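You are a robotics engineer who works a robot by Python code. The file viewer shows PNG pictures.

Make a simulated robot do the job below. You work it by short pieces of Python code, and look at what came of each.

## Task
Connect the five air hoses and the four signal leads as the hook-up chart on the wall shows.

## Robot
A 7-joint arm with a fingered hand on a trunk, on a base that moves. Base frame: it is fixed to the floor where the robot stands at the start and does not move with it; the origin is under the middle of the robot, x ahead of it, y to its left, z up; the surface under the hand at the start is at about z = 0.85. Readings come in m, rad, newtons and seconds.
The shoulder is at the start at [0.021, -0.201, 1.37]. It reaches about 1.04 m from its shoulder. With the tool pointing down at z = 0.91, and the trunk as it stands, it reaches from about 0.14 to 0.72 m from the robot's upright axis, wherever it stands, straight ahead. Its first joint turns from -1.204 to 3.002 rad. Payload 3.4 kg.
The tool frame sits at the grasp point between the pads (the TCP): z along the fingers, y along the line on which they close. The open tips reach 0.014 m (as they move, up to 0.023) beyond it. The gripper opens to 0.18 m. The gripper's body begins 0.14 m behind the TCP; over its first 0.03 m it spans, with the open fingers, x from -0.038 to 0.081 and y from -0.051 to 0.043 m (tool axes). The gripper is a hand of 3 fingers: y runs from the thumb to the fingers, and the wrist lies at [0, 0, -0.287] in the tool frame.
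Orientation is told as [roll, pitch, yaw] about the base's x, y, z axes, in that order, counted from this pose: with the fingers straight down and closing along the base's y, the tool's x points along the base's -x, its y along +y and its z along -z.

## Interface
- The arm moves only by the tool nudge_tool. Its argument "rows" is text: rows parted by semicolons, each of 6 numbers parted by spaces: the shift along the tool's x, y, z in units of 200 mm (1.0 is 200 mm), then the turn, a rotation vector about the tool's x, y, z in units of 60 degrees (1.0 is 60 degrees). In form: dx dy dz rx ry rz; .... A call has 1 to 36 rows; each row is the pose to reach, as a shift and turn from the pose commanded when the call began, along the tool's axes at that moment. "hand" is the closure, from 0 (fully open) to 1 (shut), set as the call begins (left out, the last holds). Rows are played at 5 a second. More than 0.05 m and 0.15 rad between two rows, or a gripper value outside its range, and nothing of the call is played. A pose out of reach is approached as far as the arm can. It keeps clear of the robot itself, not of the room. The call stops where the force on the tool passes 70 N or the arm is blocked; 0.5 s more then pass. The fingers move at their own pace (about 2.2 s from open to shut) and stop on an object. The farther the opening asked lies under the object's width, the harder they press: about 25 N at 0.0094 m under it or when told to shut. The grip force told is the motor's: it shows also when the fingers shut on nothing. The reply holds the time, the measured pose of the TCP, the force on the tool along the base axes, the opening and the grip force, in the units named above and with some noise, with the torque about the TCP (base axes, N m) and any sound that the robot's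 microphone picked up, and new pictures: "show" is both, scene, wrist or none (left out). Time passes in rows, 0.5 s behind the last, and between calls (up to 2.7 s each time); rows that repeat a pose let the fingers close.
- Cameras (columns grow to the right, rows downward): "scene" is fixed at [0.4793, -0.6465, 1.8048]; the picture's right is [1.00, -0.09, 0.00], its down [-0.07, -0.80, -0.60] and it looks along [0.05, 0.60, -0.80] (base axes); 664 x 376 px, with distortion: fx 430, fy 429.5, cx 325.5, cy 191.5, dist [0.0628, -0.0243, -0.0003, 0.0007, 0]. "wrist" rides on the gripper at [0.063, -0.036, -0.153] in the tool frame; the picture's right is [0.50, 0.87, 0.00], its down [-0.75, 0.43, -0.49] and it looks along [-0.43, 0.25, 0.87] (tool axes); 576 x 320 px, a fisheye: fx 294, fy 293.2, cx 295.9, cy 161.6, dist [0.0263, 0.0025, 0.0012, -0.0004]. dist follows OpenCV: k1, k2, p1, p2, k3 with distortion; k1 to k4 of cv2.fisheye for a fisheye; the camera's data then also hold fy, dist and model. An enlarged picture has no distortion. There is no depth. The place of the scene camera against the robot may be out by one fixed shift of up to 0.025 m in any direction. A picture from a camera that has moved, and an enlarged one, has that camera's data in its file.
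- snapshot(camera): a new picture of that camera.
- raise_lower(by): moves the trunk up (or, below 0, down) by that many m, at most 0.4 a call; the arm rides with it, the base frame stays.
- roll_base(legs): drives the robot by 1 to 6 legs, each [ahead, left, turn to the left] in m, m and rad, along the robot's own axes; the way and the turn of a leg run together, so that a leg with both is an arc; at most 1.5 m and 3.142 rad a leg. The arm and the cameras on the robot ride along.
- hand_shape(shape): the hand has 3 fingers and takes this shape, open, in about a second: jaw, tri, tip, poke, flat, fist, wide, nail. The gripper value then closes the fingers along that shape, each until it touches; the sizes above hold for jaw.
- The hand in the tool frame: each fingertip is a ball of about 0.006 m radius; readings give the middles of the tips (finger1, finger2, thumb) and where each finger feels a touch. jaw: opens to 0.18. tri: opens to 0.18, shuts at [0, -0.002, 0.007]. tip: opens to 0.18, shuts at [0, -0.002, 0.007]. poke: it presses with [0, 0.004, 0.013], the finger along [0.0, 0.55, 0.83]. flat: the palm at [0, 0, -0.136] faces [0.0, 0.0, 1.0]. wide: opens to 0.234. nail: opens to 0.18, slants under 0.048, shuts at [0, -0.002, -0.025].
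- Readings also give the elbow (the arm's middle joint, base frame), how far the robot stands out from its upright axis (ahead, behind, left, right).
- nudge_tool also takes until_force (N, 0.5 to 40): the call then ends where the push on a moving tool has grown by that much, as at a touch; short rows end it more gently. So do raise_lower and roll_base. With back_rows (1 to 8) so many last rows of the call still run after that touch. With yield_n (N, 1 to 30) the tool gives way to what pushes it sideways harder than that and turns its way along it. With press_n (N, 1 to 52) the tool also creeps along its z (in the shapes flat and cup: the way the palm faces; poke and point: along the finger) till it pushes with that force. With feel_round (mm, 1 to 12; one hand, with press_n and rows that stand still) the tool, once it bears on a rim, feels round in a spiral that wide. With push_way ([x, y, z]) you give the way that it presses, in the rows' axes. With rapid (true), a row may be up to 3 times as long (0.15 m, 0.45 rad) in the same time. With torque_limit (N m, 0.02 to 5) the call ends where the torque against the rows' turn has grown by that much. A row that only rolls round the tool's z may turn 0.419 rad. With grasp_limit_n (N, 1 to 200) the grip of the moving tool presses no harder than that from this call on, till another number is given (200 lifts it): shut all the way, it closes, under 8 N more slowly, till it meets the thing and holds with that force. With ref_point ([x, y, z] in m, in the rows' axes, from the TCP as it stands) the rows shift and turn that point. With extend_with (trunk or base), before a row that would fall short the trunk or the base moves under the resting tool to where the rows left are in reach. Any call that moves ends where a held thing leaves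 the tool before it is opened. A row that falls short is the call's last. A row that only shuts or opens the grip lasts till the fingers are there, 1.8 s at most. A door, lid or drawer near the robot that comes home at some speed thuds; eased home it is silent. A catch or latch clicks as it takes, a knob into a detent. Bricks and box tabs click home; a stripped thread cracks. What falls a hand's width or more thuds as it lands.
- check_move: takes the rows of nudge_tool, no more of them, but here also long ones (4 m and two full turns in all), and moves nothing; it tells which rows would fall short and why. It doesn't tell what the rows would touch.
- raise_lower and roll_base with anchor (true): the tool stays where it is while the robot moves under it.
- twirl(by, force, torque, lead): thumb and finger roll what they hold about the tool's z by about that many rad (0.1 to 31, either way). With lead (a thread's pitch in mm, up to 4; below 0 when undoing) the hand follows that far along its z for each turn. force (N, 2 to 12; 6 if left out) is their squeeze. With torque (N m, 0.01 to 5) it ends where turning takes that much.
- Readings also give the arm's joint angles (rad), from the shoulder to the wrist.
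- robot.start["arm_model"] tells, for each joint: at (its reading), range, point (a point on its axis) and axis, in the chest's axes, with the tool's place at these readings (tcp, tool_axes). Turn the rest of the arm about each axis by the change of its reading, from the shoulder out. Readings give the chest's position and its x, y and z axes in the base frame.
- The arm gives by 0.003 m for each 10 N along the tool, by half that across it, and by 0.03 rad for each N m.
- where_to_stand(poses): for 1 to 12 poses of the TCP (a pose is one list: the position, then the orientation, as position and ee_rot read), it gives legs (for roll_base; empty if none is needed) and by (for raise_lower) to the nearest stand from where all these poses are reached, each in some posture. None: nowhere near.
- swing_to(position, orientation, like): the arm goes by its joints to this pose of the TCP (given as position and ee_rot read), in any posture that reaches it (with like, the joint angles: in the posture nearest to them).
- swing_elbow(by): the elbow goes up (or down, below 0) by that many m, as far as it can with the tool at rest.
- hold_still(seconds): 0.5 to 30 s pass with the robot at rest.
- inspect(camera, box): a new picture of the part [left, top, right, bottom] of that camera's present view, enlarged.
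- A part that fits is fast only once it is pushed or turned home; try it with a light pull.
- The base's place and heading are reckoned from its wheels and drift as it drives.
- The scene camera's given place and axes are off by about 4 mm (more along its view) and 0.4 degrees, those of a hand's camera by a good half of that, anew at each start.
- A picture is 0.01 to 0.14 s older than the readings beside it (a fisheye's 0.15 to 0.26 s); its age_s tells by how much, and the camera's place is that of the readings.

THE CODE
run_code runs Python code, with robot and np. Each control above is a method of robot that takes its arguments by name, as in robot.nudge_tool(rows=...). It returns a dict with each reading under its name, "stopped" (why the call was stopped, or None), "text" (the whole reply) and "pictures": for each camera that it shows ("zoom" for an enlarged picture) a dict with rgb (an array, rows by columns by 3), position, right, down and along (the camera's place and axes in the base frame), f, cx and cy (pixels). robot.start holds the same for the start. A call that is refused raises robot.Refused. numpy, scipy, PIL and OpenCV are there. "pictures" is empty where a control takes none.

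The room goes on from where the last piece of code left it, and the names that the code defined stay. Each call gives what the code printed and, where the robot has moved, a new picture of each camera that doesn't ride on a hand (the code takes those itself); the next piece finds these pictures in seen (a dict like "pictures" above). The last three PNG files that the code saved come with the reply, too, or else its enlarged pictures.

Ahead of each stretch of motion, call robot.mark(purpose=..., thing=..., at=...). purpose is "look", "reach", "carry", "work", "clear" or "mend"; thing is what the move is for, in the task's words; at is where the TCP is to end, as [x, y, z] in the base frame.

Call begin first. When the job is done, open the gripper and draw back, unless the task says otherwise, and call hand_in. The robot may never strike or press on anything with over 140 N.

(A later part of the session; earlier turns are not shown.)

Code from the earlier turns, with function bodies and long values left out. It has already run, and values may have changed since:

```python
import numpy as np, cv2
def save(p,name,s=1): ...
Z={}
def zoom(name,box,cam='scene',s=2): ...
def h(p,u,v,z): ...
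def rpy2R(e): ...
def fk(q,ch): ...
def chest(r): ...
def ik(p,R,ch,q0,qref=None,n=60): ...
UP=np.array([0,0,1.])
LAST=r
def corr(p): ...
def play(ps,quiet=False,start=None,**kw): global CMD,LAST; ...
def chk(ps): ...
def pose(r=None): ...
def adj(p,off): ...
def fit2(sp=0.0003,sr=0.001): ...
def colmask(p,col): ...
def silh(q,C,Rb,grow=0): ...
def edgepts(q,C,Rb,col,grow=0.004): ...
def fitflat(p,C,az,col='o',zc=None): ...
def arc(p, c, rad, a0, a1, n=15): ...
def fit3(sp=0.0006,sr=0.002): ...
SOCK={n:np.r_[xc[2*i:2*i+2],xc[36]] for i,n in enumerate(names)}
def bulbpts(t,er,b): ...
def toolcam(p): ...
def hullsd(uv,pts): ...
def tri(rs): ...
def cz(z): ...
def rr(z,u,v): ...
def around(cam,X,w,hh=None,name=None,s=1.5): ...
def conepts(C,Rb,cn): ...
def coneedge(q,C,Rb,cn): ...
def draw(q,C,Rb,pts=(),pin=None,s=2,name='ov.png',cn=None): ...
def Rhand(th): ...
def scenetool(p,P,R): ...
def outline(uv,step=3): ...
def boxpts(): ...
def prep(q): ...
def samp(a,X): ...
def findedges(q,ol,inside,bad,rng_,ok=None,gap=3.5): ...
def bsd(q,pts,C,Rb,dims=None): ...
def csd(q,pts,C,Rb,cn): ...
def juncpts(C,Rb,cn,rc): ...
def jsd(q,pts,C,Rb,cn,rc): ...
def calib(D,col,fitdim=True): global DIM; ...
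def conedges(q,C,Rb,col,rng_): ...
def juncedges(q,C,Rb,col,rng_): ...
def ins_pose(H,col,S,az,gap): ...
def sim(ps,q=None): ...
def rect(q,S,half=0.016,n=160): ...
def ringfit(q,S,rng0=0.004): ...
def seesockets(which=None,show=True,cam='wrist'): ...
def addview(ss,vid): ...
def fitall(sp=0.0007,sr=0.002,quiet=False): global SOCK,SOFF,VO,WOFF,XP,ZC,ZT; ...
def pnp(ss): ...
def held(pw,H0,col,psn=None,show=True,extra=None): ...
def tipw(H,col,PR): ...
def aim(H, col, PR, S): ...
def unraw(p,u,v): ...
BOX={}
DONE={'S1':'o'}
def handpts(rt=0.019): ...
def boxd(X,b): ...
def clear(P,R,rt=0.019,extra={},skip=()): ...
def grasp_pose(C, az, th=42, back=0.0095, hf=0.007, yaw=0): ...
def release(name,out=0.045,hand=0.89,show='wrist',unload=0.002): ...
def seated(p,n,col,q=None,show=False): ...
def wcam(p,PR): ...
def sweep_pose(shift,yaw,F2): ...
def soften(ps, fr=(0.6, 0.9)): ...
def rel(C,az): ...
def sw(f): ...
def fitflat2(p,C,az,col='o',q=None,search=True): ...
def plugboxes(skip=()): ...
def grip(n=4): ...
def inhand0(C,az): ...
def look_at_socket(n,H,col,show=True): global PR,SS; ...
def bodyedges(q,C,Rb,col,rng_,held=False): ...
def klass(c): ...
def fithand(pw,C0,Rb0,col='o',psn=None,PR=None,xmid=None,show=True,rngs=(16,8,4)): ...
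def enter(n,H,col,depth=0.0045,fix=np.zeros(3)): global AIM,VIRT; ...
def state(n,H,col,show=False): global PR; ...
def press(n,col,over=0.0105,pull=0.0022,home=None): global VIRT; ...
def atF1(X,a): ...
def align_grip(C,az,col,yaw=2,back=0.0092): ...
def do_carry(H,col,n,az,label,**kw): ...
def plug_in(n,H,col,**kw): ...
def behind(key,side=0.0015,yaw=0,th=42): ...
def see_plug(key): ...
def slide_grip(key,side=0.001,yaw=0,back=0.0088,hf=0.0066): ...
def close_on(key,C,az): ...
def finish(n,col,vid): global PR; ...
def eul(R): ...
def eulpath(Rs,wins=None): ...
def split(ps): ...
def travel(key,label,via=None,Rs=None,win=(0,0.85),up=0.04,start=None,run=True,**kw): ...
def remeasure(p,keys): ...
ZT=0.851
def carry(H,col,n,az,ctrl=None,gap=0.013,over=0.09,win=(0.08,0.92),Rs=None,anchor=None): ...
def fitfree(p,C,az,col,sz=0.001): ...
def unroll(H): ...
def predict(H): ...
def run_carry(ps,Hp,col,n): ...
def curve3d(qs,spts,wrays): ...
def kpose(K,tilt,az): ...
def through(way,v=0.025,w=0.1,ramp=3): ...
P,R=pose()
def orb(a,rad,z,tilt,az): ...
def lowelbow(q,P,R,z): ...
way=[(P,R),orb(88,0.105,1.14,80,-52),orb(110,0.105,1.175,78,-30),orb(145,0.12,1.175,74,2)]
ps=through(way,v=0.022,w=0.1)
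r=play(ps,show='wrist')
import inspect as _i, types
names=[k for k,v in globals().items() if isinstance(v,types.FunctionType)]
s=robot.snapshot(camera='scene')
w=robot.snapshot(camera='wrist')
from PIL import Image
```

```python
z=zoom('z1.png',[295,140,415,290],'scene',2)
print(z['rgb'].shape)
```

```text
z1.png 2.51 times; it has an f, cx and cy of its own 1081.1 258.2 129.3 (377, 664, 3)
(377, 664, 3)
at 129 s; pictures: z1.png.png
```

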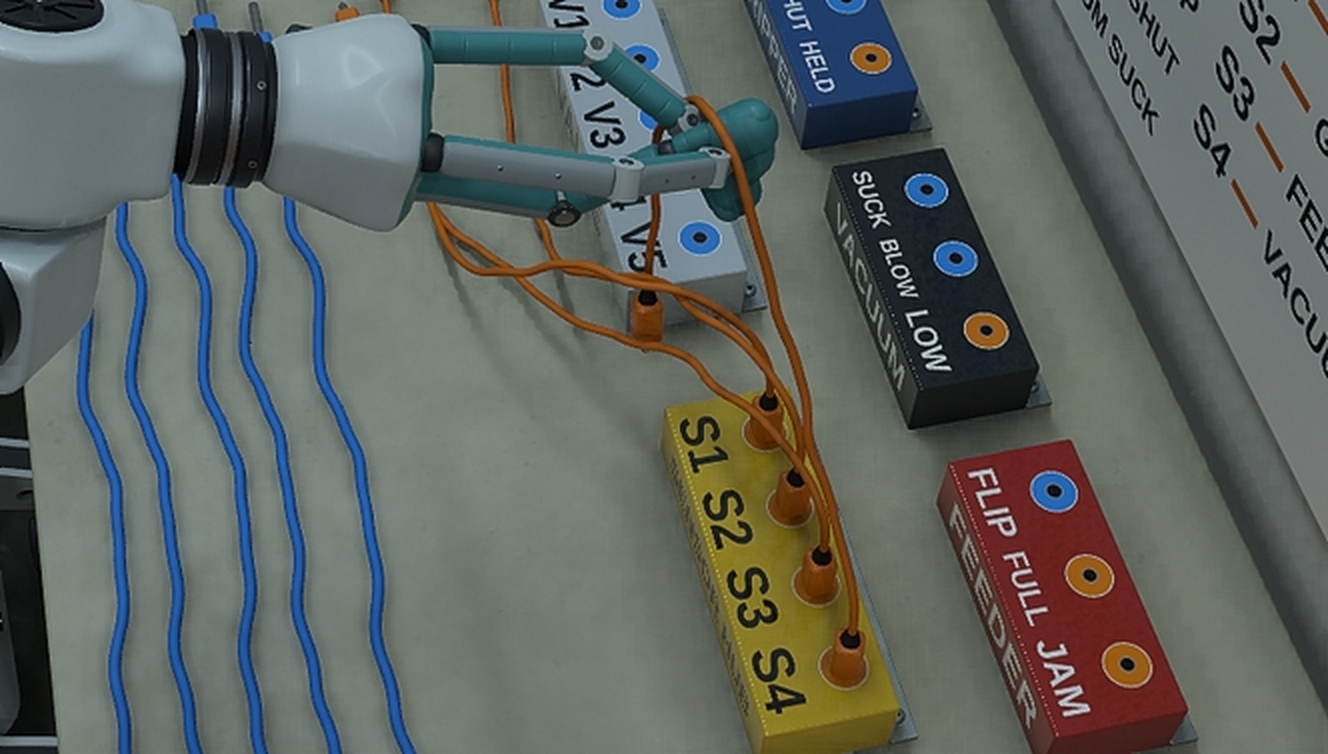

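```python
z=zoom('z1',[320,175,400,230],'scene',2)
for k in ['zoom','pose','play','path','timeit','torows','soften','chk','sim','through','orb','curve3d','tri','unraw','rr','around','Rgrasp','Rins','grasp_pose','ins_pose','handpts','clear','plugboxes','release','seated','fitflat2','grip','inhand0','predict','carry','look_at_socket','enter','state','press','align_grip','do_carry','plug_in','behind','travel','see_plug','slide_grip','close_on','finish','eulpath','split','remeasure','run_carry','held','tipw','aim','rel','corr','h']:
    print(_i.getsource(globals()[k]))
```

```text
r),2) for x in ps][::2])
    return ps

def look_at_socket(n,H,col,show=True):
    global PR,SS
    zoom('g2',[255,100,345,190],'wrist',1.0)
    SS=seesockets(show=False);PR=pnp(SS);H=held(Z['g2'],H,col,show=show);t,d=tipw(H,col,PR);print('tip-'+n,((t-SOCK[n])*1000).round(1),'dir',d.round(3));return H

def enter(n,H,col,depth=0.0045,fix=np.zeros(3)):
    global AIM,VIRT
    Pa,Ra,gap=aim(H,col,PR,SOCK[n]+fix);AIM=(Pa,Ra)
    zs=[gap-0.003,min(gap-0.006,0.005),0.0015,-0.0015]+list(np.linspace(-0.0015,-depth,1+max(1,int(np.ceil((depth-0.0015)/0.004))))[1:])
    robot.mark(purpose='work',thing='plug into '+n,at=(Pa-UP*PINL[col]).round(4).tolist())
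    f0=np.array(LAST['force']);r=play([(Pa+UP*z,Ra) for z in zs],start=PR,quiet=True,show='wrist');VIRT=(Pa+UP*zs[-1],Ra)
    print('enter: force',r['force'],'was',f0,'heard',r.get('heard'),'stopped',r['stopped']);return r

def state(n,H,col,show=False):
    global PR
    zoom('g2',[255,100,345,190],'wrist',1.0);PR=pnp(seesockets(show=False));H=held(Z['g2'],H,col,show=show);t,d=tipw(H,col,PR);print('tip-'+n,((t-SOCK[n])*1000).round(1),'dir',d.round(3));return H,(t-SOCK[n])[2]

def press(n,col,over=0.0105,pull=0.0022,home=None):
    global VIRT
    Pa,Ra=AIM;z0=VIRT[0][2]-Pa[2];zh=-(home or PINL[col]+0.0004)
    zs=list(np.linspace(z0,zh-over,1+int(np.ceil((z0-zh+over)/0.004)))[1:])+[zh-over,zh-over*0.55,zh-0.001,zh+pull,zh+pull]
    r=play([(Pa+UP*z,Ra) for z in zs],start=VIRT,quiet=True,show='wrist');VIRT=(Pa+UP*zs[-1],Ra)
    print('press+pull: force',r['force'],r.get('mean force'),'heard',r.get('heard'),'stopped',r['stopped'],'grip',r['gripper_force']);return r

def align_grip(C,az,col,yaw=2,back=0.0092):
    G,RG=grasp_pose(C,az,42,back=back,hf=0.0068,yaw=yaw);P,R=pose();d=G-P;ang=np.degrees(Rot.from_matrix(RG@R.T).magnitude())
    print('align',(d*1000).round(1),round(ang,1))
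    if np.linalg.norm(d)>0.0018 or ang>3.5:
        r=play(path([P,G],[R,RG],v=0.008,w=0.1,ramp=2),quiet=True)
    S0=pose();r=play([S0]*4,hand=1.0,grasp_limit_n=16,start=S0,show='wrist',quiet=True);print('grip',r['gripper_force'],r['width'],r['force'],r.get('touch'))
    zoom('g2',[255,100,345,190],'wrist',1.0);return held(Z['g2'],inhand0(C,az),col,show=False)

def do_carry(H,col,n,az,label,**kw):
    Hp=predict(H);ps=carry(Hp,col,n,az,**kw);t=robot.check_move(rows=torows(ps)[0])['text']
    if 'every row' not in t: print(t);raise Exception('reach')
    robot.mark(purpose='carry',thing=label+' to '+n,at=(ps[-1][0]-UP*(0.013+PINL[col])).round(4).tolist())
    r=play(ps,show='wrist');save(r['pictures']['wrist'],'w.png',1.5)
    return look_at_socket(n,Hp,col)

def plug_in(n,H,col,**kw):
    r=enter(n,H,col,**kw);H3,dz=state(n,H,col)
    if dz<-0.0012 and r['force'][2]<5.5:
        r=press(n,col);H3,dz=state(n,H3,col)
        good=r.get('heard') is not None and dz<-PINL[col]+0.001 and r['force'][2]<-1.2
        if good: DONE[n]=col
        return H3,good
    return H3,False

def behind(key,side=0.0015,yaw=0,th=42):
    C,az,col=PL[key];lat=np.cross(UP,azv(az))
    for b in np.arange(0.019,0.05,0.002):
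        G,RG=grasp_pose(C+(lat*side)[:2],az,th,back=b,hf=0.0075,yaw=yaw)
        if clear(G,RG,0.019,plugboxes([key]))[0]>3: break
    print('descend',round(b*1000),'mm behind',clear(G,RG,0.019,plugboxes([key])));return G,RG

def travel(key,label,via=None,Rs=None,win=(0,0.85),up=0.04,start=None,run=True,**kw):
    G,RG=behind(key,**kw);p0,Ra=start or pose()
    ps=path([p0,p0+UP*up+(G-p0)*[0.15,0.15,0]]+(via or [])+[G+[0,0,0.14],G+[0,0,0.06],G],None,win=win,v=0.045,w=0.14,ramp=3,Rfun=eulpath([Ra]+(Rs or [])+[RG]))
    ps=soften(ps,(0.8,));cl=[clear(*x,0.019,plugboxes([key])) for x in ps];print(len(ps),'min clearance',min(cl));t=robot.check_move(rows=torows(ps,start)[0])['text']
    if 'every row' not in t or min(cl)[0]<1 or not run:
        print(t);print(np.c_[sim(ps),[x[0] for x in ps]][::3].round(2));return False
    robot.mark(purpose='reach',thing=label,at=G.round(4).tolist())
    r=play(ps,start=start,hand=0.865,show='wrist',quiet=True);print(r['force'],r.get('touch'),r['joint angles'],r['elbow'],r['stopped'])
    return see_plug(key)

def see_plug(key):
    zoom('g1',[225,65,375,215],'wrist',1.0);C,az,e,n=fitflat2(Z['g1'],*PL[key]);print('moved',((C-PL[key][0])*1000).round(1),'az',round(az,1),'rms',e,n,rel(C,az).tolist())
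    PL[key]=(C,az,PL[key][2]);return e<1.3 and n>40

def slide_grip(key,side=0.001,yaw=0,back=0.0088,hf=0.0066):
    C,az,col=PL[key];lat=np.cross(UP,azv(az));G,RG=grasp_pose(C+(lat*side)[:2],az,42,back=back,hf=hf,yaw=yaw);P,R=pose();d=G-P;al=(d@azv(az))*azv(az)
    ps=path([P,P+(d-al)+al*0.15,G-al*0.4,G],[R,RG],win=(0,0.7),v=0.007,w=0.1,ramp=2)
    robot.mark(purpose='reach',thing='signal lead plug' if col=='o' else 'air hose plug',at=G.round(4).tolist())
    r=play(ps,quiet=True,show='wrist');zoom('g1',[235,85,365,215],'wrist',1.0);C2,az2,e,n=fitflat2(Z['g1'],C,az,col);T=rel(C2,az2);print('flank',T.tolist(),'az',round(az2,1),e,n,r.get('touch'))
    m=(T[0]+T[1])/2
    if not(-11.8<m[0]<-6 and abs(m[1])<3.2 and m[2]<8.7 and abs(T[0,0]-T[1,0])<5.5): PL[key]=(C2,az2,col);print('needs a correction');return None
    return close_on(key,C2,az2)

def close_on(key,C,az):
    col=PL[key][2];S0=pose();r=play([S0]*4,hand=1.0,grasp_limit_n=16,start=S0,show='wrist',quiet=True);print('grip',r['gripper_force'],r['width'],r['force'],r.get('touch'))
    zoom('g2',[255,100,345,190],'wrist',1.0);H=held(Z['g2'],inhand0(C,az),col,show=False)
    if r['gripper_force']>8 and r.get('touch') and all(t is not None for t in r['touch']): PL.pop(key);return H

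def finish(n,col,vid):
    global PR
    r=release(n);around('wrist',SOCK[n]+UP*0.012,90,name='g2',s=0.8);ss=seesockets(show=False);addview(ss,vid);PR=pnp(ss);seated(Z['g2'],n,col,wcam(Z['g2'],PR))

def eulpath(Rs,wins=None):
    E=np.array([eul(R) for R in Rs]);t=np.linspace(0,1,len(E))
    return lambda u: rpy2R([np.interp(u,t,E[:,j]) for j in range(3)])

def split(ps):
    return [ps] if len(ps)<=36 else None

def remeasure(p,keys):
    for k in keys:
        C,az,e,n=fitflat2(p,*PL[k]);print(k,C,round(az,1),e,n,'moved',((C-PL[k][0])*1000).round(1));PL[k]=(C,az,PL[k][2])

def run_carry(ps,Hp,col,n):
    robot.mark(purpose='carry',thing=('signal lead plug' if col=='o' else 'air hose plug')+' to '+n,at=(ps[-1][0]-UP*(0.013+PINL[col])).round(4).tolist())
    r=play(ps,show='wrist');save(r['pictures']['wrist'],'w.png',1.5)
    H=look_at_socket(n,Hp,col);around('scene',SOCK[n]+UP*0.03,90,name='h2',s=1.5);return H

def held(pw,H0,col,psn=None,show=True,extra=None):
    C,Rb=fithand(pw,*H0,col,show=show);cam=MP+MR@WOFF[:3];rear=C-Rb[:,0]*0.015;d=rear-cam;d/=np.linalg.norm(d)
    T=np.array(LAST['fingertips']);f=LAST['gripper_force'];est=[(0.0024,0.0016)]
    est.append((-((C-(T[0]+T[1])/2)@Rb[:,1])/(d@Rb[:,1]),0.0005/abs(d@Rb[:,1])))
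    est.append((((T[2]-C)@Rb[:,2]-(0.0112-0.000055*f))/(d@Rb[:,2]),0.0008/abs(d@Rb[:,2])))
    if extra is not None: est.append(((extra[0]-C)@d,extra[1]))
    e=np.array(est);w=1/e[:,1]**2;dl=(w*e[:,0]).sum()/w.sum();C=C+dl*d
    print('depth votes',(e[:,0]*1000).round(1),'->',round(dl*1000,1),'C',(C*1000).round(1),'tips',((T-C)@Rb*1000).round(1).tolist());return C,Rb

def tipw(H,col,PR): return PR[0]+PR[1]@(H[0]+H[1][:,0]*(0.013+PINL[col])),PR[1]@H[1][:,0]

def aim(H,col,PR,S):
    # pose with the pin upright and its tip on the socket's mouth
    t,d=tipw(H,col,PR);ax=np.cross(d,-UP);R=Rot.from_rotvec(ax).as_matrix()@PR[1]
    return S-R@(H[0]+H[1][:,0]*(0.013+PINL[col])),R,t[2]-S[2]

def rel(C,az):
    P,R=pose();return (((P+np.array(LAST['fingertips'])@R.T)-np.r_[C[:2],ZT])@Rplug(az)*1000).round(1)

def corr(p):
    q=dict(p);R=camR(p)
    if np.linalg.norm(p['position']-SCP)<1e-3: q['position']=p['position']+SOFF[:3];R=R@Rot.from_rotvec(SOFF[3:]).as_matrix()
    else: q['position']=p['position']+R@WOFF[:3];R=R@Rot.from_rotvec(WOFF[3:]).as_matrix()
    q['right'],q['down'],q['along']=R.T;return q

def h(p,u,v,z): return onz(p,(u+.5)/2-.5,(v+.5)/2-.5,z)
at 129 s; pictures: z1.png
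```

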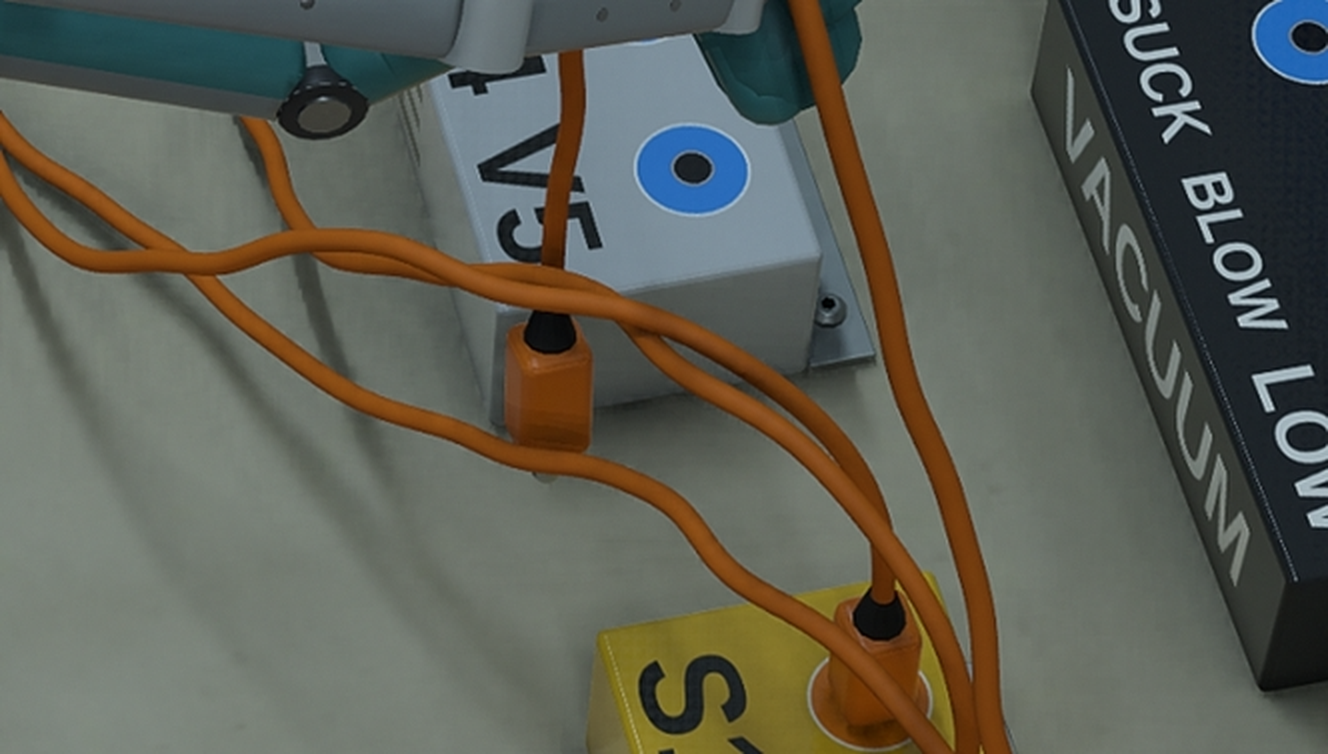

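```python
P,R=pose();HK=np.array([0,-0.03,-0.015]);K0=P+R@HK;A4=SOCK['S4']+UP*0.034
print(K0,np.linalg.norm(K0-A4))
def hk(K,tilt,az): R=rpy2R(np.radians([tilt,0,az-90]));return np.array(K)-R@HK,R
print([j['range'] for j in robot.start['arm_model']['joints']] if 'joints' in robot.start['arm_model'] else robot.start['arm_model'])
way=[(P,R),hk([0.648,-0.098,1.172],90,2),hk([0.662,-0.135,1.197],100,3),hk([0.655,-0.185,1.203],102,5),hk([0.615,-0.205,1.19],102,6)]
ps=through(way,v=0.018,w=0.08)
print(np.c_[sim(ps),[np.linalg.norm(x[0]+x[1]@HK-A4) for x in ps]].round(2));chk(ps)
q=corr(Z['z1'])
for z_ in (0.93,0.95,0.97,0.99): print(h(q,549,390,z_))
```

```text
[ 0.6235 -0.087   1.1073] 0.22714575011653326
{'at': [1.12609, 1.73852, -0.90478, 2.15932, 1.75091, -1.7188, -1.11404], 'range': [[-1.15192, 2.96706], [-0.40143, 2.56563], [-2.56563, 2.56563], [0.03491, 2.51327], [-2.86234, 2.86234], [-2.00713, 2.00713], [-3.00197, 3.00197]], 'point': [[0.0185, -0.1175, 0.0013], [0.0185, -0.1924, 0.0018], [0.0011, -0.3062, 0.0108], [-0.0085, -0.5758, 0.039], [0.1054, -0.5545, 0.0616], [0.3489, -0.508, 0.0975], [0.3491, -0.5087, 0.0425]], 'axis': [[0.0, -1.0, 0.0063], [-0.4292, -0.0056, -0.9032], [-0.1508, -0.9855, 0.0778], [-0.2127, 0.1092, 0.971], [0.8867, 0.4391, 0.1449], [0.442, -0.8969, 0.0132], [0.0036, -0.013, -0.9999]], 'slides': [False, False, False, False, False, False, False], 'tcp': [0.35, -0.5117, -0.1897], 'tool_axes': [[-1.0, -0.0011, -0.0035], [-0.001, 0.9999, -0.013], [0.0036, -0.013, -0.9999]]}
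[[ 1.38  1.5  -2.11  2.31 -0.54 -1.04  2.02  0.    0.2  -0.39  1.34  0.23]
 [ 1.38  1.5  -2.11  2.3  -0.58 -1.05  2.04  0.    0.2  -0.39  1.34  0.24]
 [ 1.38  1.5  -2.1   2.29 -0.64 -1.07  2.07  0.    0.2  -0.39  1.34  0.25]
 [ 1.39  1.5  -2.1   2.27 -0.71 -1.08  2.11  0.    0.2  -0.39  1.34  0.26]
 [ 1.39  1.5  -2.09  2.24 -0.78 -1.09  2.16  0.    0.2  -0.39  1.34  0.27]
 [ 1.39  1.51 -2.09  2.2  -0.87 -1.09  2.23  0.    0.2  -0.39  1.34  0.28]
 [ 1.38  1.52 -2.09  2.14 -0.97 -1.1   2.32  0.    0.2  -0.39  1.34  0.28]
 [ 1.39  1.54 -2.09  2.1  -1.04 -1.08  2.4   0.    0.19 -0.39  1.34  0.28]
 [ 1.39  1.58 -2.08  2.06 -1.1  -1.04  2.46  0.    0.17 -0.4   1.35  0.28]
 [ 1.4   1.62 -2.07  2.03 -1.16 -0.99  2.53  0.    0.16 -0.4   1.35  0.28]
 [ 1.4   1.66 -2.07  2.01 -1.23 -0.95  2.61  0.    0.15 -0.4   1.35  0.28]
 [ 1.4   1.7  -2.07  2.01 -1.29 -0.94  2.66  0.    0.13 -0.4   1.36  0.28]
 [ 1.39  1.74 -2.08  2.01 -1.33 -0.94  2.7   0.    0.11 -0.41  1.36  0.28]
 [ 1.38  1.76 -2.09  2.02 -1.36 -0.95  2.72  0.    0.11 -0.41  1.36  0.28]
 [ 1.37  1.77 -2.09  2.03 -1.38 -0.95  2.73  0.    0.1  -0.41  1.36  0.28]]
15 every row is in reach
fingertips at the last pose, as now bent (base frame): [[0.624, -0.218, 1.203], [0.624, -0.194, 1.215], [0.615, -0.204, 1.241]]
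[ 0.6231 -0.0255  0.93  ]
[ 0.6203 -0.0393  0.95  ]
[ 0.6174 -0.0531  0.97  ]
[ 0.6146 -0.0669  0.99  ]
at 129 s; pictures: scene
```

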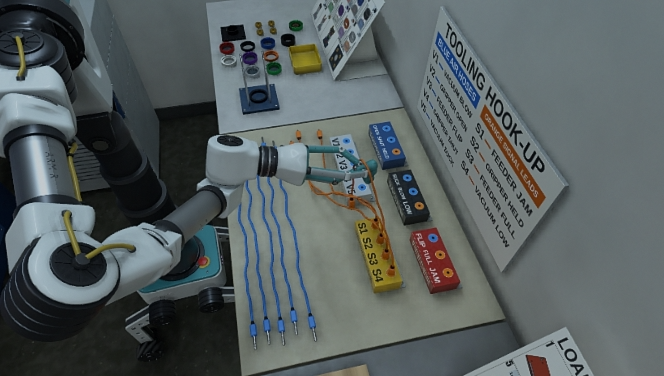

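```python
P,R=pose();HK=np.array([0,0.02,-0.012]);K0=P+R@HK
print(K0,np.linalg.norm(K0-A4))
way=[(P,R),hk(K0+[0.008,-0.006,0.018],88,2),hk([0.663,-0.125,1.198],99,3),hk([0.672,-0.165,1.208],102,4)]
ps=through(way,v=0.016,w=0.08)
print(np.c_[sim(ps),[np.linalg.norm(x[0]+x[1]@HK-A4) for x in ps]].round(2));chk(ps)
robot.mark(purpose='mend',thing='signal lead from S4',at=ps[-1][0].round(4).tolist())
r=play(ps,show='wrist');save(r['pictures']['wrist'],'w.png',1.5)
z=zoom('z1',[300,130,420,290],'scene',2)
```

```text
[ 0.64   -0.0866  1.1546] 0.26279389442964507
[[ 1.37  1.49 -2.12  2.3  -0.56 -1.05  2.03  0.    0.21 -0.39  1.34  0.26]
 [ 1.36  1.48 -2.13  2.27 -0.64 -1.07  2.09  0.    0.21 -0.39  1.34  0.27]
 [ 1.34  1.46 -2.13  2.23 -0.75 -1.11  2.16  0.    0.22 -0.38  1.33  0.27]
 [ 1.33  1.44 -2.14  2.18 -0.84 -1.14  2.23  0.    0.22 -0.38  1.33  0.27]
 [ 1.32  1.43 -2.14  2.12 -0.92 -1.17  2.31  0.    0.22 -0.38  1.33  0.28]
 [ 1.32  1.43 -2.13  2.07 -1.   -1.18  2.38  0.    0.22 -0.38  1.33  0.28]
 [ 1.32  1.44 -2.13  2.02 -1.06 -1.17  2.44  0.    0.22 -0.38  1.33  0.28]
 [ 1.33  1.46 -2.12  1.98 -1.1  -1.15  2.5   0.    0.21 -0.38  1.33  0.29]
 [ 1.33  1.48 -2.12  1.95 -1.15 -1.13  2.55  0.    0.21 -0.39  1.34  0.29]
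 [ 1.34  1.49 -2.11  1.92 -1.17 -1.11  2.59  0.    0.2  -0.39  1.34  0.29]
 [ 1.34  1.5  -2.11  1.91 -1.19 -1.1   2.61  0.    0.2  -0.39  1.34  0.29]]
11 every row is in reach
fingertips at the last pose, as now bent (base frame): [[0.688, -0.178, 1.172], [0.689, -0.154, 1.183], [0.679, -0.164, 1.21]]
time: 131.9 | position: [0.6879, -0.1627, 1.189] | ee_rot: [1.779, -0.002, -1.499] | force: [0.1, 0.0, -0.9] | torque: [0.01, 0.02, -0.01] | width: 0.0002 | gripper_force: 15.8 | fingertips: [[-0.0161, -0.0192, -0.0041], [0.0099, -0.0078, 0.0013], [-0.0002, 0.0222, -0.003]] | joint angles: [1.29, 1.501, -2.056, 1.932, -1.176, -1.098, 2.574] | joints allow a turn about the tool's z of: [0.349, -5.585] | heard: pop
  n 11 err [-0.3263 -0.5669  0.2074] [-0.1606  0.1144  0.0318] stopped None
z1 2.36 times; it has an f, cx and cy of its own 1013.9 251.0 144.8 (377, 664, 3)
at 132 s; pictures: scene, w.png, z1.png
```

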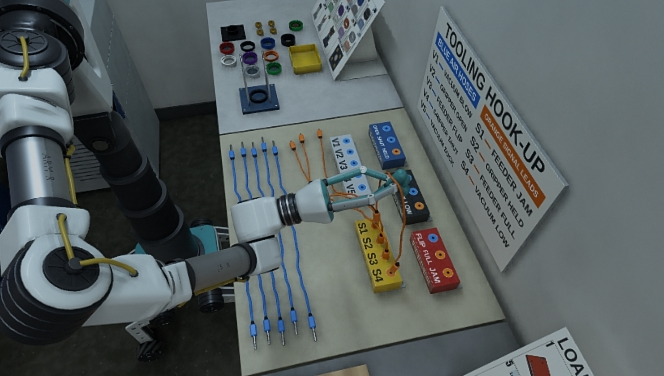

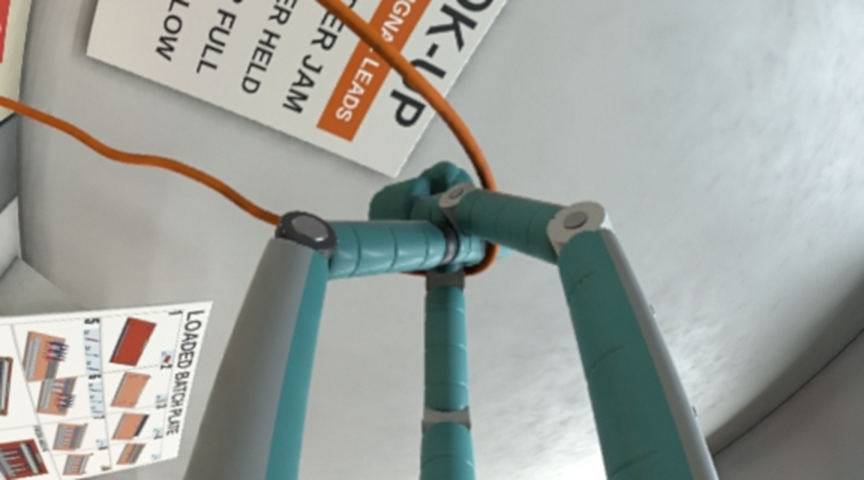

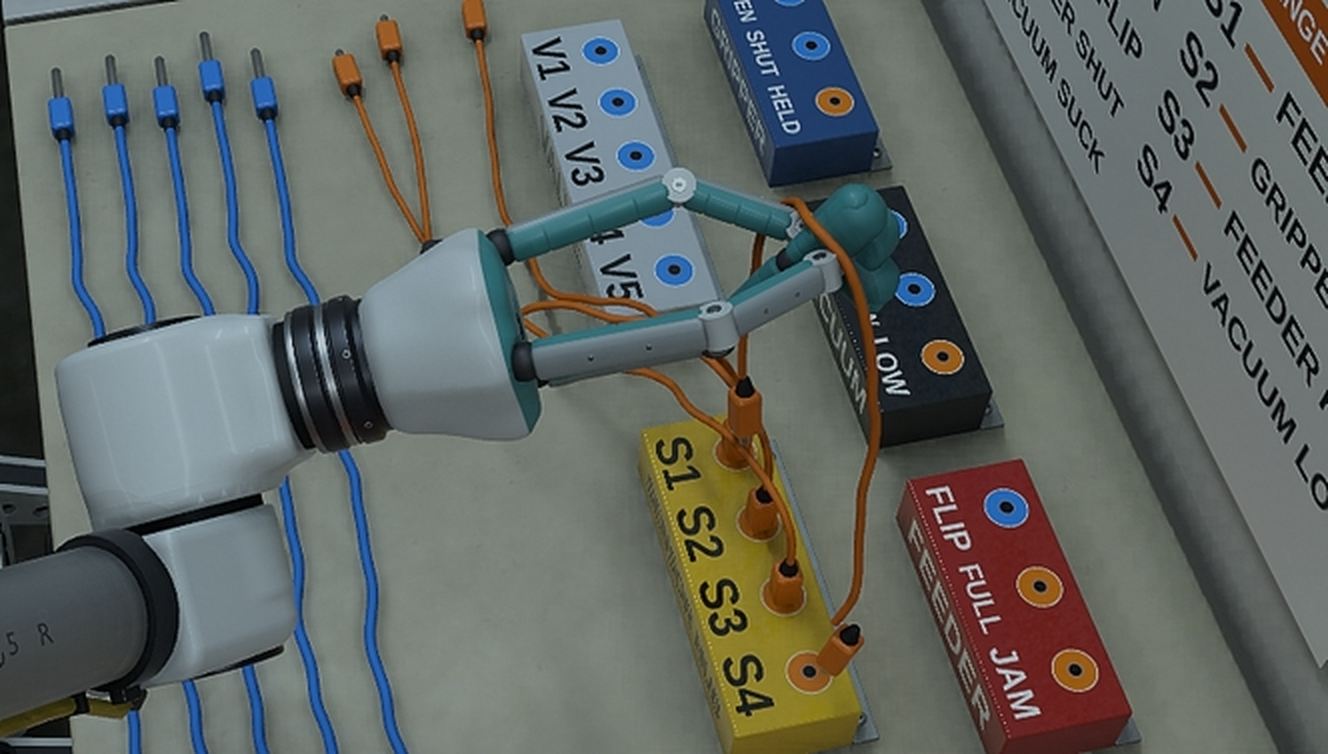

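```python
DONE.pop('S4',None)
q=corr(Z['z1'])
for z_ in (0.99,1.01,1.03,1.05): print('short',h(q,745,412,z_))
for z_ in (0.905,0.915,0.925): print('long',h(q,840,652,z_))
z=zoom('z2',[330,240,520,376],'scene',2)
for k,b in BOX.items(): print(k,b[0],b[2])
```

```text
short [ 0.6674 -0.1113  0.99  ]
short [ 0.6632 -0.124   1.01  ]
short [ 0.6591 -0.1367  1.03  ]
short [ 0.655  -0.1495  1.05  ]
long [ 0.7078 -0.2016  0.905 ]
long [ 0.7055 -0.2064  0.915 ]
long [ 0.7032 -0.2112  0.925 ]
z2 2.79 times; it has an f, cx and cy of its own 1200.7 57.8 -134.0 (377, 664, 3)
V [0.6407 0.1353 0.8716] [0.0328 0.1135 0.0204]
G [0.762  0.2144 0.8716] [0.0327 0.0755 0.0204]
Vac [0.7849 0.022  0.8716] [0.0325 0.0755 0.0204]
S [ 0.6734 -0.1412  0.8716] [0.0329 0.0919 0.0204]
F [ 0.8076 -0.1709  0.8716] [0.0328 0.0756 0.0204]
at 135 s; pictures: z2.png
```

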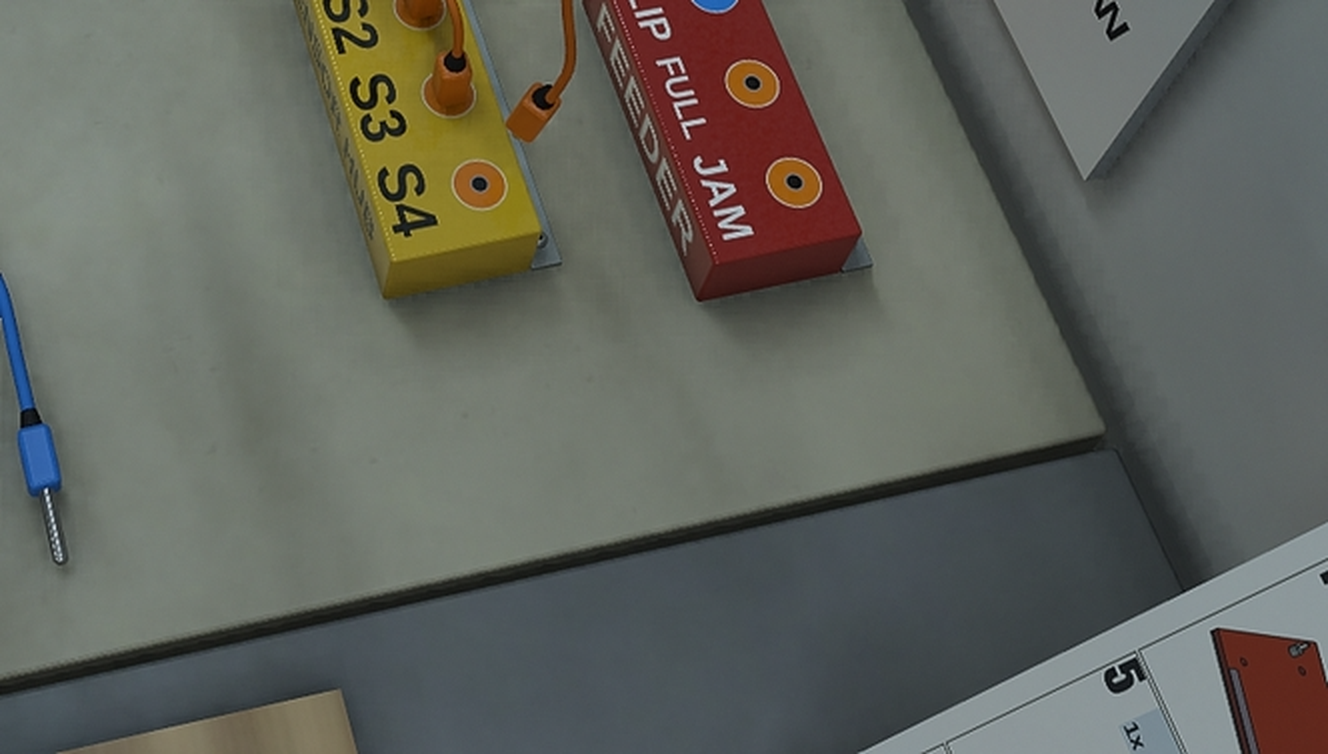

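```python
q=corr(Z['z2'])
for z_ in (0.91,0.93,0.95,0.97,0.99): print('long',h(q,533,113,z_))
for uv in ((0,680),(500,568),(1100,432),(385,297),(700,300)): print(h(q,*uv,ZT))
for z_ in (0.85,0.95,1.05,1.1): print('card',h(q,1328,522,z_),h(q,860,752,z_))
z=zoom('z1',[300,130,420,290],'scene',2)
```

```text
long [ 0.7183 -0.1828  0.91  ]
long [ 0.7134 -0.1928  0.93  ]
long [ 0.7085 -0.2029  0.95  ]
long [ 0.7036 -0.2129  0.97  ]
long [ 0.6987 -0.2229  0.99  ]
[ 0.478  -0.3744  0.851 ]
[ 0.6791 -0.3509  0.851 ]
[ 0.9359 -0.3202  0.851 ]
[ 0.6523 -0.2332  0.851 ]
[ 0.7857 -0.2476  0.851 ]
card [ 1.0152 -0.365   0.85  ] [ 0.8026 -0.4325  0.85  ]
card [ 0.9616 -0.3932  0.95  ] [ 0.7709 -0.4537  0.95  ]
card [ 0.9079 -0.4215  1.05  ] [ 0.7393 -0.475   1.05  ]
card [ 0.8811 -0.4356  1.1   ] [ 0.7234 -0.4856  1.1   ]
z1 2.36 times; it has an f, cx and cy of its own 1013.9 251.0 144.8 (377, 664, 3)
at 138 s; pictures: z1.png
```

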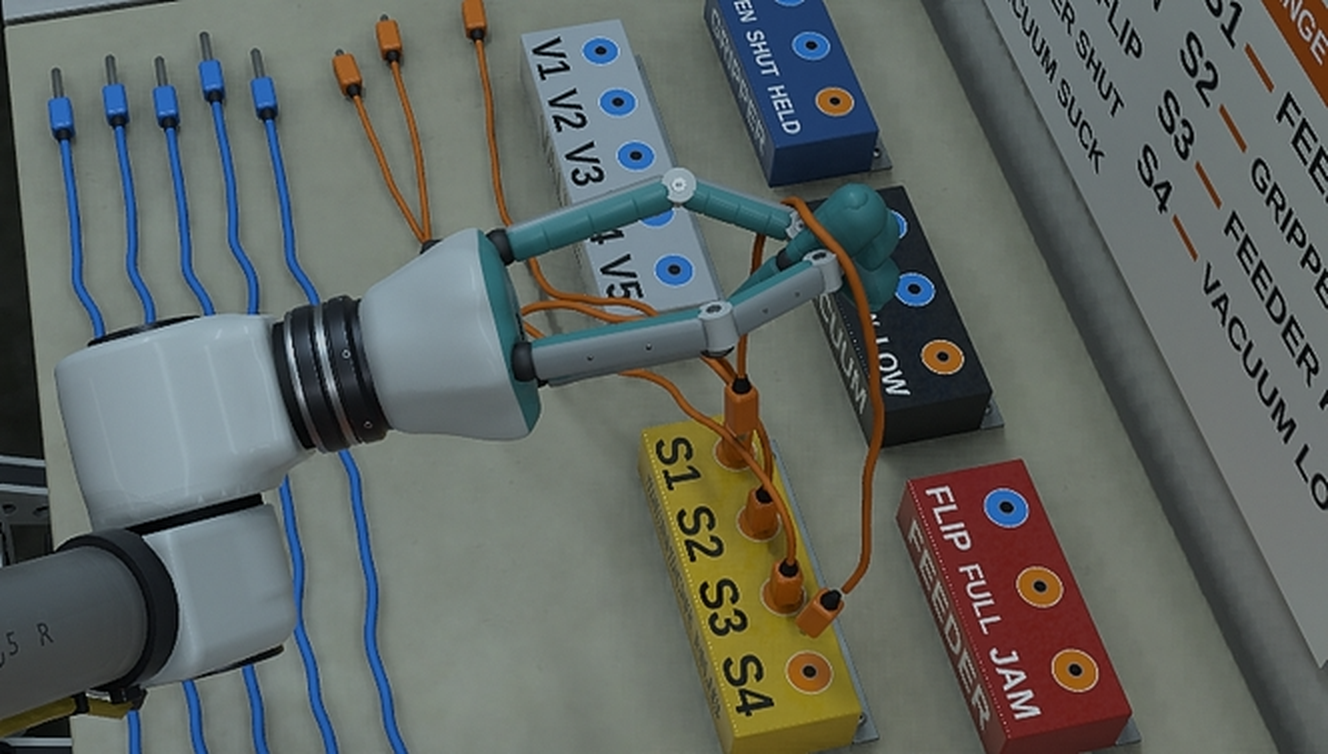

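```python
P,R=pose();K0=P+R@HK
way=[(P,R),hk([0.672,-0.205,1.218],98,-6),hk([0.635,-0.27,1.215],92,-42),hk([0.585,-0.302,1.18],86,-76),hk([0.575,-0.305,1.155],84,-83)]
ps=through(way,v=0.02,w=0.09)
print(np.c_[sim(ps),[x[0] for x in ps]].round(2));chk(ps)
way2=[way[-1],hk([0.575,-0.283,1.105],80,-83),hk([0.575,-0.258,1.06],75,-83),hk([0.572,-0.20,1.01],68,-83),hk([0.564,-0.12,0.975],58,-83)]
ps2=through(way2,v=0.018,w=0.09)
print(np.c_[sim(ps+ps2)[len(ps):],[x[0] for x in ps2]].round(2))
```

```text
[[ 1.29  1.52 -2.05  1.93 -1.16 -1.08  2.58  0.    0.2  -0.39  1.34  0.69 -0.17  1.19]
 [ 1.3   1.53 -2.05  1.95 -1.1  -1.09  2.53  0.    0.19 -0.39  1.34  0.69 -0.18  1.2 ]
 [ 1.3   1.55 -2.04  1.99 -0.99 -1.12  2.44  0.    0.19 -0.39  1.34  0.69 -0.2   1.2 ]
 [ 1.31  1.54 -2.04  2.03 -0.89 -1.18  2.36  0.    0.19 -0.39  1.34  0.68 -0.22  1.2 ]
 [ 1.31  1.53 -2.04  2.06 -0.8  -1.26  2.29  0.    0.19 -0.39  1.34  0.68 -0.23  1.2 ]
 [ 1.3   1.51 -2.04  2.09 -0.71 -1.36  2.23  0.    0.2  -0.39  1.34  0.68 -0.24  1.2 ]
 [ 1.3   1.48 -2.04  2.11 -0.64 -1.46  2.19  0.    0.21 -0.39  1.34  0.67 -0.25  1.2 ]
 [ 1.3   1.45 -2.03  2.13 -0.56 -1.56  2.15  0.    0.22 -0.38  1.33  0.66 -0.26  1.2 ]
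 [ 1.3   1.41 -2.02  2.14 -0.49 -1.66  2.13  0.    0.23 -0.38  1.33  0.66 -0.27  1.2 ]
 [ 1.3   1.38 -2.01  2.14 -0.42 -1.76  2.12  0.    0.24 -0.37  1.32  0.65 -0.27  1.2 ]
 [ 1.29  1.34 -1.99  2.14 -0.34 -1.86  2.12  0.    0.26 -0.36  1.32  0.64 -0.28  1.19]
 [ 1.29  1.31 -1.97  2.14 -0.27 -1.95  2.12  0.    0.27 -0.36  1.32  0.63 -0.29  1.19]
 [ 1.27  1.27 -1.94  2.13 -0.2  -1.99  2.13  0.03  0.28 -0.35  1.31  0.62 -0.29  1.19]
 [ 1.24  1.24 -1.89  2.11 -0.13 -1.99  2.14  0.08  0.29 -0.34  1.31  0.62 -0.3   1.19]
 [ 1.21  1.2  -1.84  2.09 -0.06 -1.99  2.16  0.12  0.3  -0.34  1.3   0.61 -0.3   1.18]
 [ 1.22  1.16 -1.83  2.07  0.03 -1.99  2.2   0.17  0.31 -0.33  1.3   0.6  -0.31  1.17]
 [ 1.29  1.12 -1.91  2.06  0.18 -1.99  2.3   0.21  0.33 -0.32  1.3   0.59 -0.31  1.17]
 [ 1.54  1.05 -2.19  2.05  0.49 -1.99  2.54  0.21  0.35 -0.3   1.34  0.58 -0.31  1.15]
 [ 1.87  0.87 -2.55  2.04  0.87 -1.99  2.83  0.14  0.39 -0.25  1.42  0.58 -0.31  1.14]
 [ 1.87  0.85 -2.55  2.02  0.92 -1.99  2.85  0.13  0.39 -0.25  1.42  0.58 -0.31  1.13]]
20 every row is in reach
fingertips at the last pose, as now bent (base frame): [[0.559, -0.31, 1.113], [0.585, -0.312, 1.124], [0.575, -0.313, 1.155]]
[[ 1.86  0.84 -2.55  2.02  0.92 -1.99  2.86  0.13  0.4  -0.25  1.42  0.58 -0.31  1.13]
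 [ 1.84  0.83 -2.55  2.01  0.94 -1.99  2.88  0.12  0.4  -0.24  1.41  0.58 -0.31  1.12]
 [ 1.81  0.81 -2.55  1.99  0.96 -1.99  2.9   0.1   0.4  -0.24  1.41  0.58 -0.3   1.1 ]
 [ 1.78  0.8  -2.55  1.98  0.97 -1.99  2.92  0.08  0.41 -0.23  1.4   0.58 -0.29  1.09]
 [ 1.75  0.78 -2.55  1.97  0.99 -1.99  2.94  0.06  0.41 -0.23  1.39  0.58 -0.28  1.07]
 [ 1.73  0.77 -2.55  1.95  1.   -1.99  2.96  0.04  0.42 -0.22  1.38  0.58 -0.28  1.06]
 [ 1.7   0.75 -2.55  1.94  1.02 -1.99  2.97  0.01  0.42 -0.21  1.38  0.58 -0.27  1.04]
 [ 1.68  0.73 -2.53  1.93  1.03 -1.99  2.98  0.    0.42 -0.21  1.37  0.58 -0.26  1.03]
 [ 1.64  0.72 -2.49  1.92  1.04 -1.98  2.98  0.    0.43 -0.2   1.36  0.57 -0.24  1.01]
 [ 1.61  0.72 -2.45  1.91  1.04 -1.99  2.98  0.    0.43 -0.2   1.35  0.57 -0.23  1.  ]
 [ 1.57  0.71 -2.4   1.9   1.04 -1.99  2.98  0.01  0.43 -0.2   1.34  0.57 -0.22  0.99]
 [ 1.54  0.7  -2.36  1.89  1.04 -1.99  2.98  0.01  0.43 -0.19  1.33  0.57 -0.2   0.98]
 [ 1.52  0.69 -2.31  1.89  1.05 -1.99  2.98  0.01  0.43 -0.19  1.33  0.57 -0.18  0.98]
 [ 1.49  0.68 -2.27  1.89  1.06 -1.99  2.98  0.01  0.43 -0.18  1.32  0.57 -0.17  0.97]
 [ 1.46  0.67 -2.23  1.89  1.06 -1.99  2.98  0.01  0.43 -0.18  1.31  0.57 -0.15  0.96]
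 [ 1.44  0.66 -2.18  1.89  1.07 -1.99  2.98  0.02  0.43 -0.18  1.31  0.57 -0.14  0.96]
 [ 1.42  0.65 -2.15  1.89  1.07 -1.99  2.98  0.02  0.43 -0.17  1.3   0.56 -0.13  0.95]
 [ 1.41  0.65 -2.13  1.88  1.07 -1.99  2.98  0.02  0.43 -0.17  1.3   0.56 -0.12  0.95]]
at 141 s; pictures: scene
```

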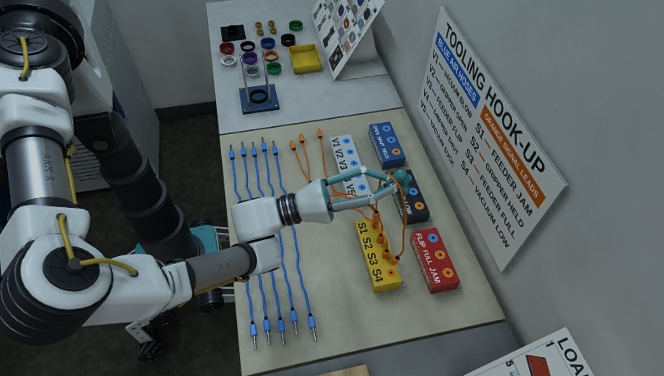

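```python
P,R=pose();K0=P+R@HK
way=[(P,R),hk([0.668,-0.215,1.218],96,2),hk([0.625,-0.275,1.21],90,-2),hk([0.583,-0.292,1.165],86,-5)]
ps=through(way,v=0.018,w=0.09)
print(np.c_[sim(ps),[x[0] for x in ps]].round(2));chk(ps)
way2=[way[-1],hk([0.577,-0.275,1.11],82,-5),hk([0.566,-0.255,1.06],77,-5),hk([0.56,-0.195,1.0],72,-5),hk([0.548,-0.12,0.972],66,-5)]
ps2=through(way2,v=0.018,w=0.09)
print(np.c_[sim(ps+ps2)[len(ps):],[x[0] for x in ps2]].round(2))
robot.mark(purpose='mend',thing='signal lead',at=ps[-1][0].round(4).tolist())
r=play(ps,show='wrist');save(r['pictures']['wrist'],'w.png',1.5)
z=zoom('z1',[280,200,420,370],'scene',2)
```

```text
[[ 1.3   1.52 -2.05  1.92 -1.18 -1.06  2.6   0.    0.19 -0.39  1.34  0.69 -0.17  1.19]
 [ 1.31  1.56 -2.04  1.93 -1.17 -1.01  2.6   0.    0.18 -0.39  1.34  0.69 -0.18  1.19]
 [ 1.32  1.61 -2.03  1.94 -1.16 -0.94  2.6   0.    0.16 -0.4   1.35  0.69 -0.2   1.2 ]
 [ 1.33  1.66 -2.01  1.95 -1.15 -0.88  2.6   0.    0.14 -0.4   1.35  0.68 -0.22  1.2 ]
 [ 1.33  1.71 -2.    1.96 -1.15 -0.83  2.6   0.    0.13 -0.4   1.36  0.67 -0.23  1.2 ]
 [ 1.33  1.75 -1.99  1.98 -1.14 -0.8   2.61  0.    0.11 -0.41  1.36  0.66 -0.25  1.2 ]
 [ 1.33  1.8  -1.99  1.99 -1.14 -0.77  2.61  0.    0.09 -0.41  1.37  0.65 -0.26  1.2 ]
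 [ 1.32  1.83 -1.99  2.01 -1.14 -0.76  2.61  0.    0.08 -0.41  1.37  0.64 -0.27  1.19]
 [ 1.31  1.86 -2.    2.02 -1.15 -0.76  2.61  0.    0.07 -0.41  1.38  0.63 -0.28  1.18]
 [ 1.29  1.88 -2.02  2.03 -1.15 -0.77  2.61  0.    0.06 -0.41  1.38  0.62 -0.29  1.17]
 [ 1.28  1.89 -2.05  2.04 -1.15 -0.79  2.61  0.    0.06 -0.41  1.38  0.6  -0.29  1.16]
 [ 1.27  1.89 -2.07  2.05 -1.15 -0.81  2.61  0.    0.06 -0.41  1.38  0.6  -0.29  1.15]
 [ 1.27  1.89 -2.08  2.05 -1.16 -0.82  2.61  0.    0.06 -0.41  1.38  0.59 -0.29  1.14]]
13 every row is in reach
fingertips at the last pose, as now bent (base frame): [[0.586, -0.307, 1.123], [0.594, -0.282, 1.134], [0.591, -0.292, 1.165]]
[[ 1.26  1.88 -2.09  2.05 -1.15 -0.83  2.61  0.    0.06 -0.41  1.38  0.59 -0.29  1.14]
 [ 1.26  1.86 -2.11  2.04 -1.15 -0.85  2.61  0.    0.07 -0.41  1.38  0.59 -0.29  1.13]
 [ 1.25  1.83 -2.13  2.04 -1.14 -0.88  2.6   0.    0.08 -0.41  1.37  0.59 -0.28  1.11]
 [ 1.23  1.81 -2.16  2.03 -1.12 -0.9   2.59  0.    0.09 -0.41  1.37  0.59 -0.28  1.09]
 [ 1.22  1.78 -2.18  2.03 -1.11 -0.92  2.59  0.    0.1  -0.41  1.37  0.58 -0.27  1.08]
 [ 1.21  1.76 -2.2   2.03 -1.09 -0.93  2.57  0.    0.1  -0.41  1.37  0.58 -0.27  1.06]
 [ 1.2   1.73 -2.22  2.03 -1.07 -0.95  2.56  0.    0.11 -0.41  1.36  0.57 -0.26  1.05]
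 [ 1.19  1.7  -2.24  2.03 -1.04 -0.98  2.55  0.    0.12 -0.4   1.36  0.57 -0.25  1.03]
 [ 1.17  1.66 -2.26  2.03 -1.02 -1.02  2.53  0.    0.14 -0.4   1.35  0.57 -0.24  1.02]
 [ 1.16  1.61 -2.28  2.04 -0.99 -1.06  2.52  0.    0.15 -0.4   1.34  0.57 -0.23  1.  ]
 [ 1.15  1.57 -2.29  2.04 -0.96 -1.09  2.5   0.    0.17 -0.4   1.34  0.57 -0.22  0.99]
 [ 1.14  1.53 -2.3   2.05 -0.92 -1.13  2.48  0.    0.18 -0.39  1.33  0.57 -0.2   0.98]
 [ 1.12  1.49 -2.31  2.07 -0.89 -1.17  2.45  0.    0.19 -0.39  1.32  0.56 -0.19  0.97]
 [ 1.12  1.45 -2.31  2.09 -0.85 -1.2   2.42  0.    0.2  -0.38  1.32  0.56 -0.17  0.96]
 [ 1.11  1.41 -2.32  2.11 -0.81 -1.23  2.39  0.    0.22 -0.38  1.31  0.56 -0.15  0.96]
 [ 1.1   1.37 -2.32  2.13 -0.76 -1.27  2.36  0.    0.23 -0.37  1.3   0.55 -0.14  0.95]
 [ 1.1   1.35 -2.32  2.15 -0.74 -1.29  2.34  0.    0.23 -0.37  1.3   0.55 -0.13  0.95]
 [ 1.09  1.34 -2.31  2.16 -0.72 -1.3   2.33  0.    0.24 -0.37  1.3   0.55 -0.12  0.95]]
time: 146.4 | position: [0.5929, -0.291, 1.1426] | ee_rot: [1.505, 0.002, -1.655] | force: [-0.7, 0.6, -0.4] | torque: [0.0, -0.01, -0.01] | width: 0.0002 | gripper_force: 16.1 | fingertips: [[-0.0161, -0.0192, -0.0041], [0.0099, -0.0078, 0.0013], [-0.0002, 0.0222, -0.003]] | joint angles: [1.318, 1.895, -2.121, 2.07, -1.148, -0.822, 2.576] | joints allow a turn about the tool's z of: [0.698, -5.76]
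  n 13 err [-1.8988  1.0012 -0.6149] [ 0.1034 -0.2377  0.1679] stopped None
z1 2.24 times; it has an f, cx and cy of its own 961.4 277.5 -19.0 (377, 664, 3)
at 147 s; pictures: scene, w.png, z1.png
```

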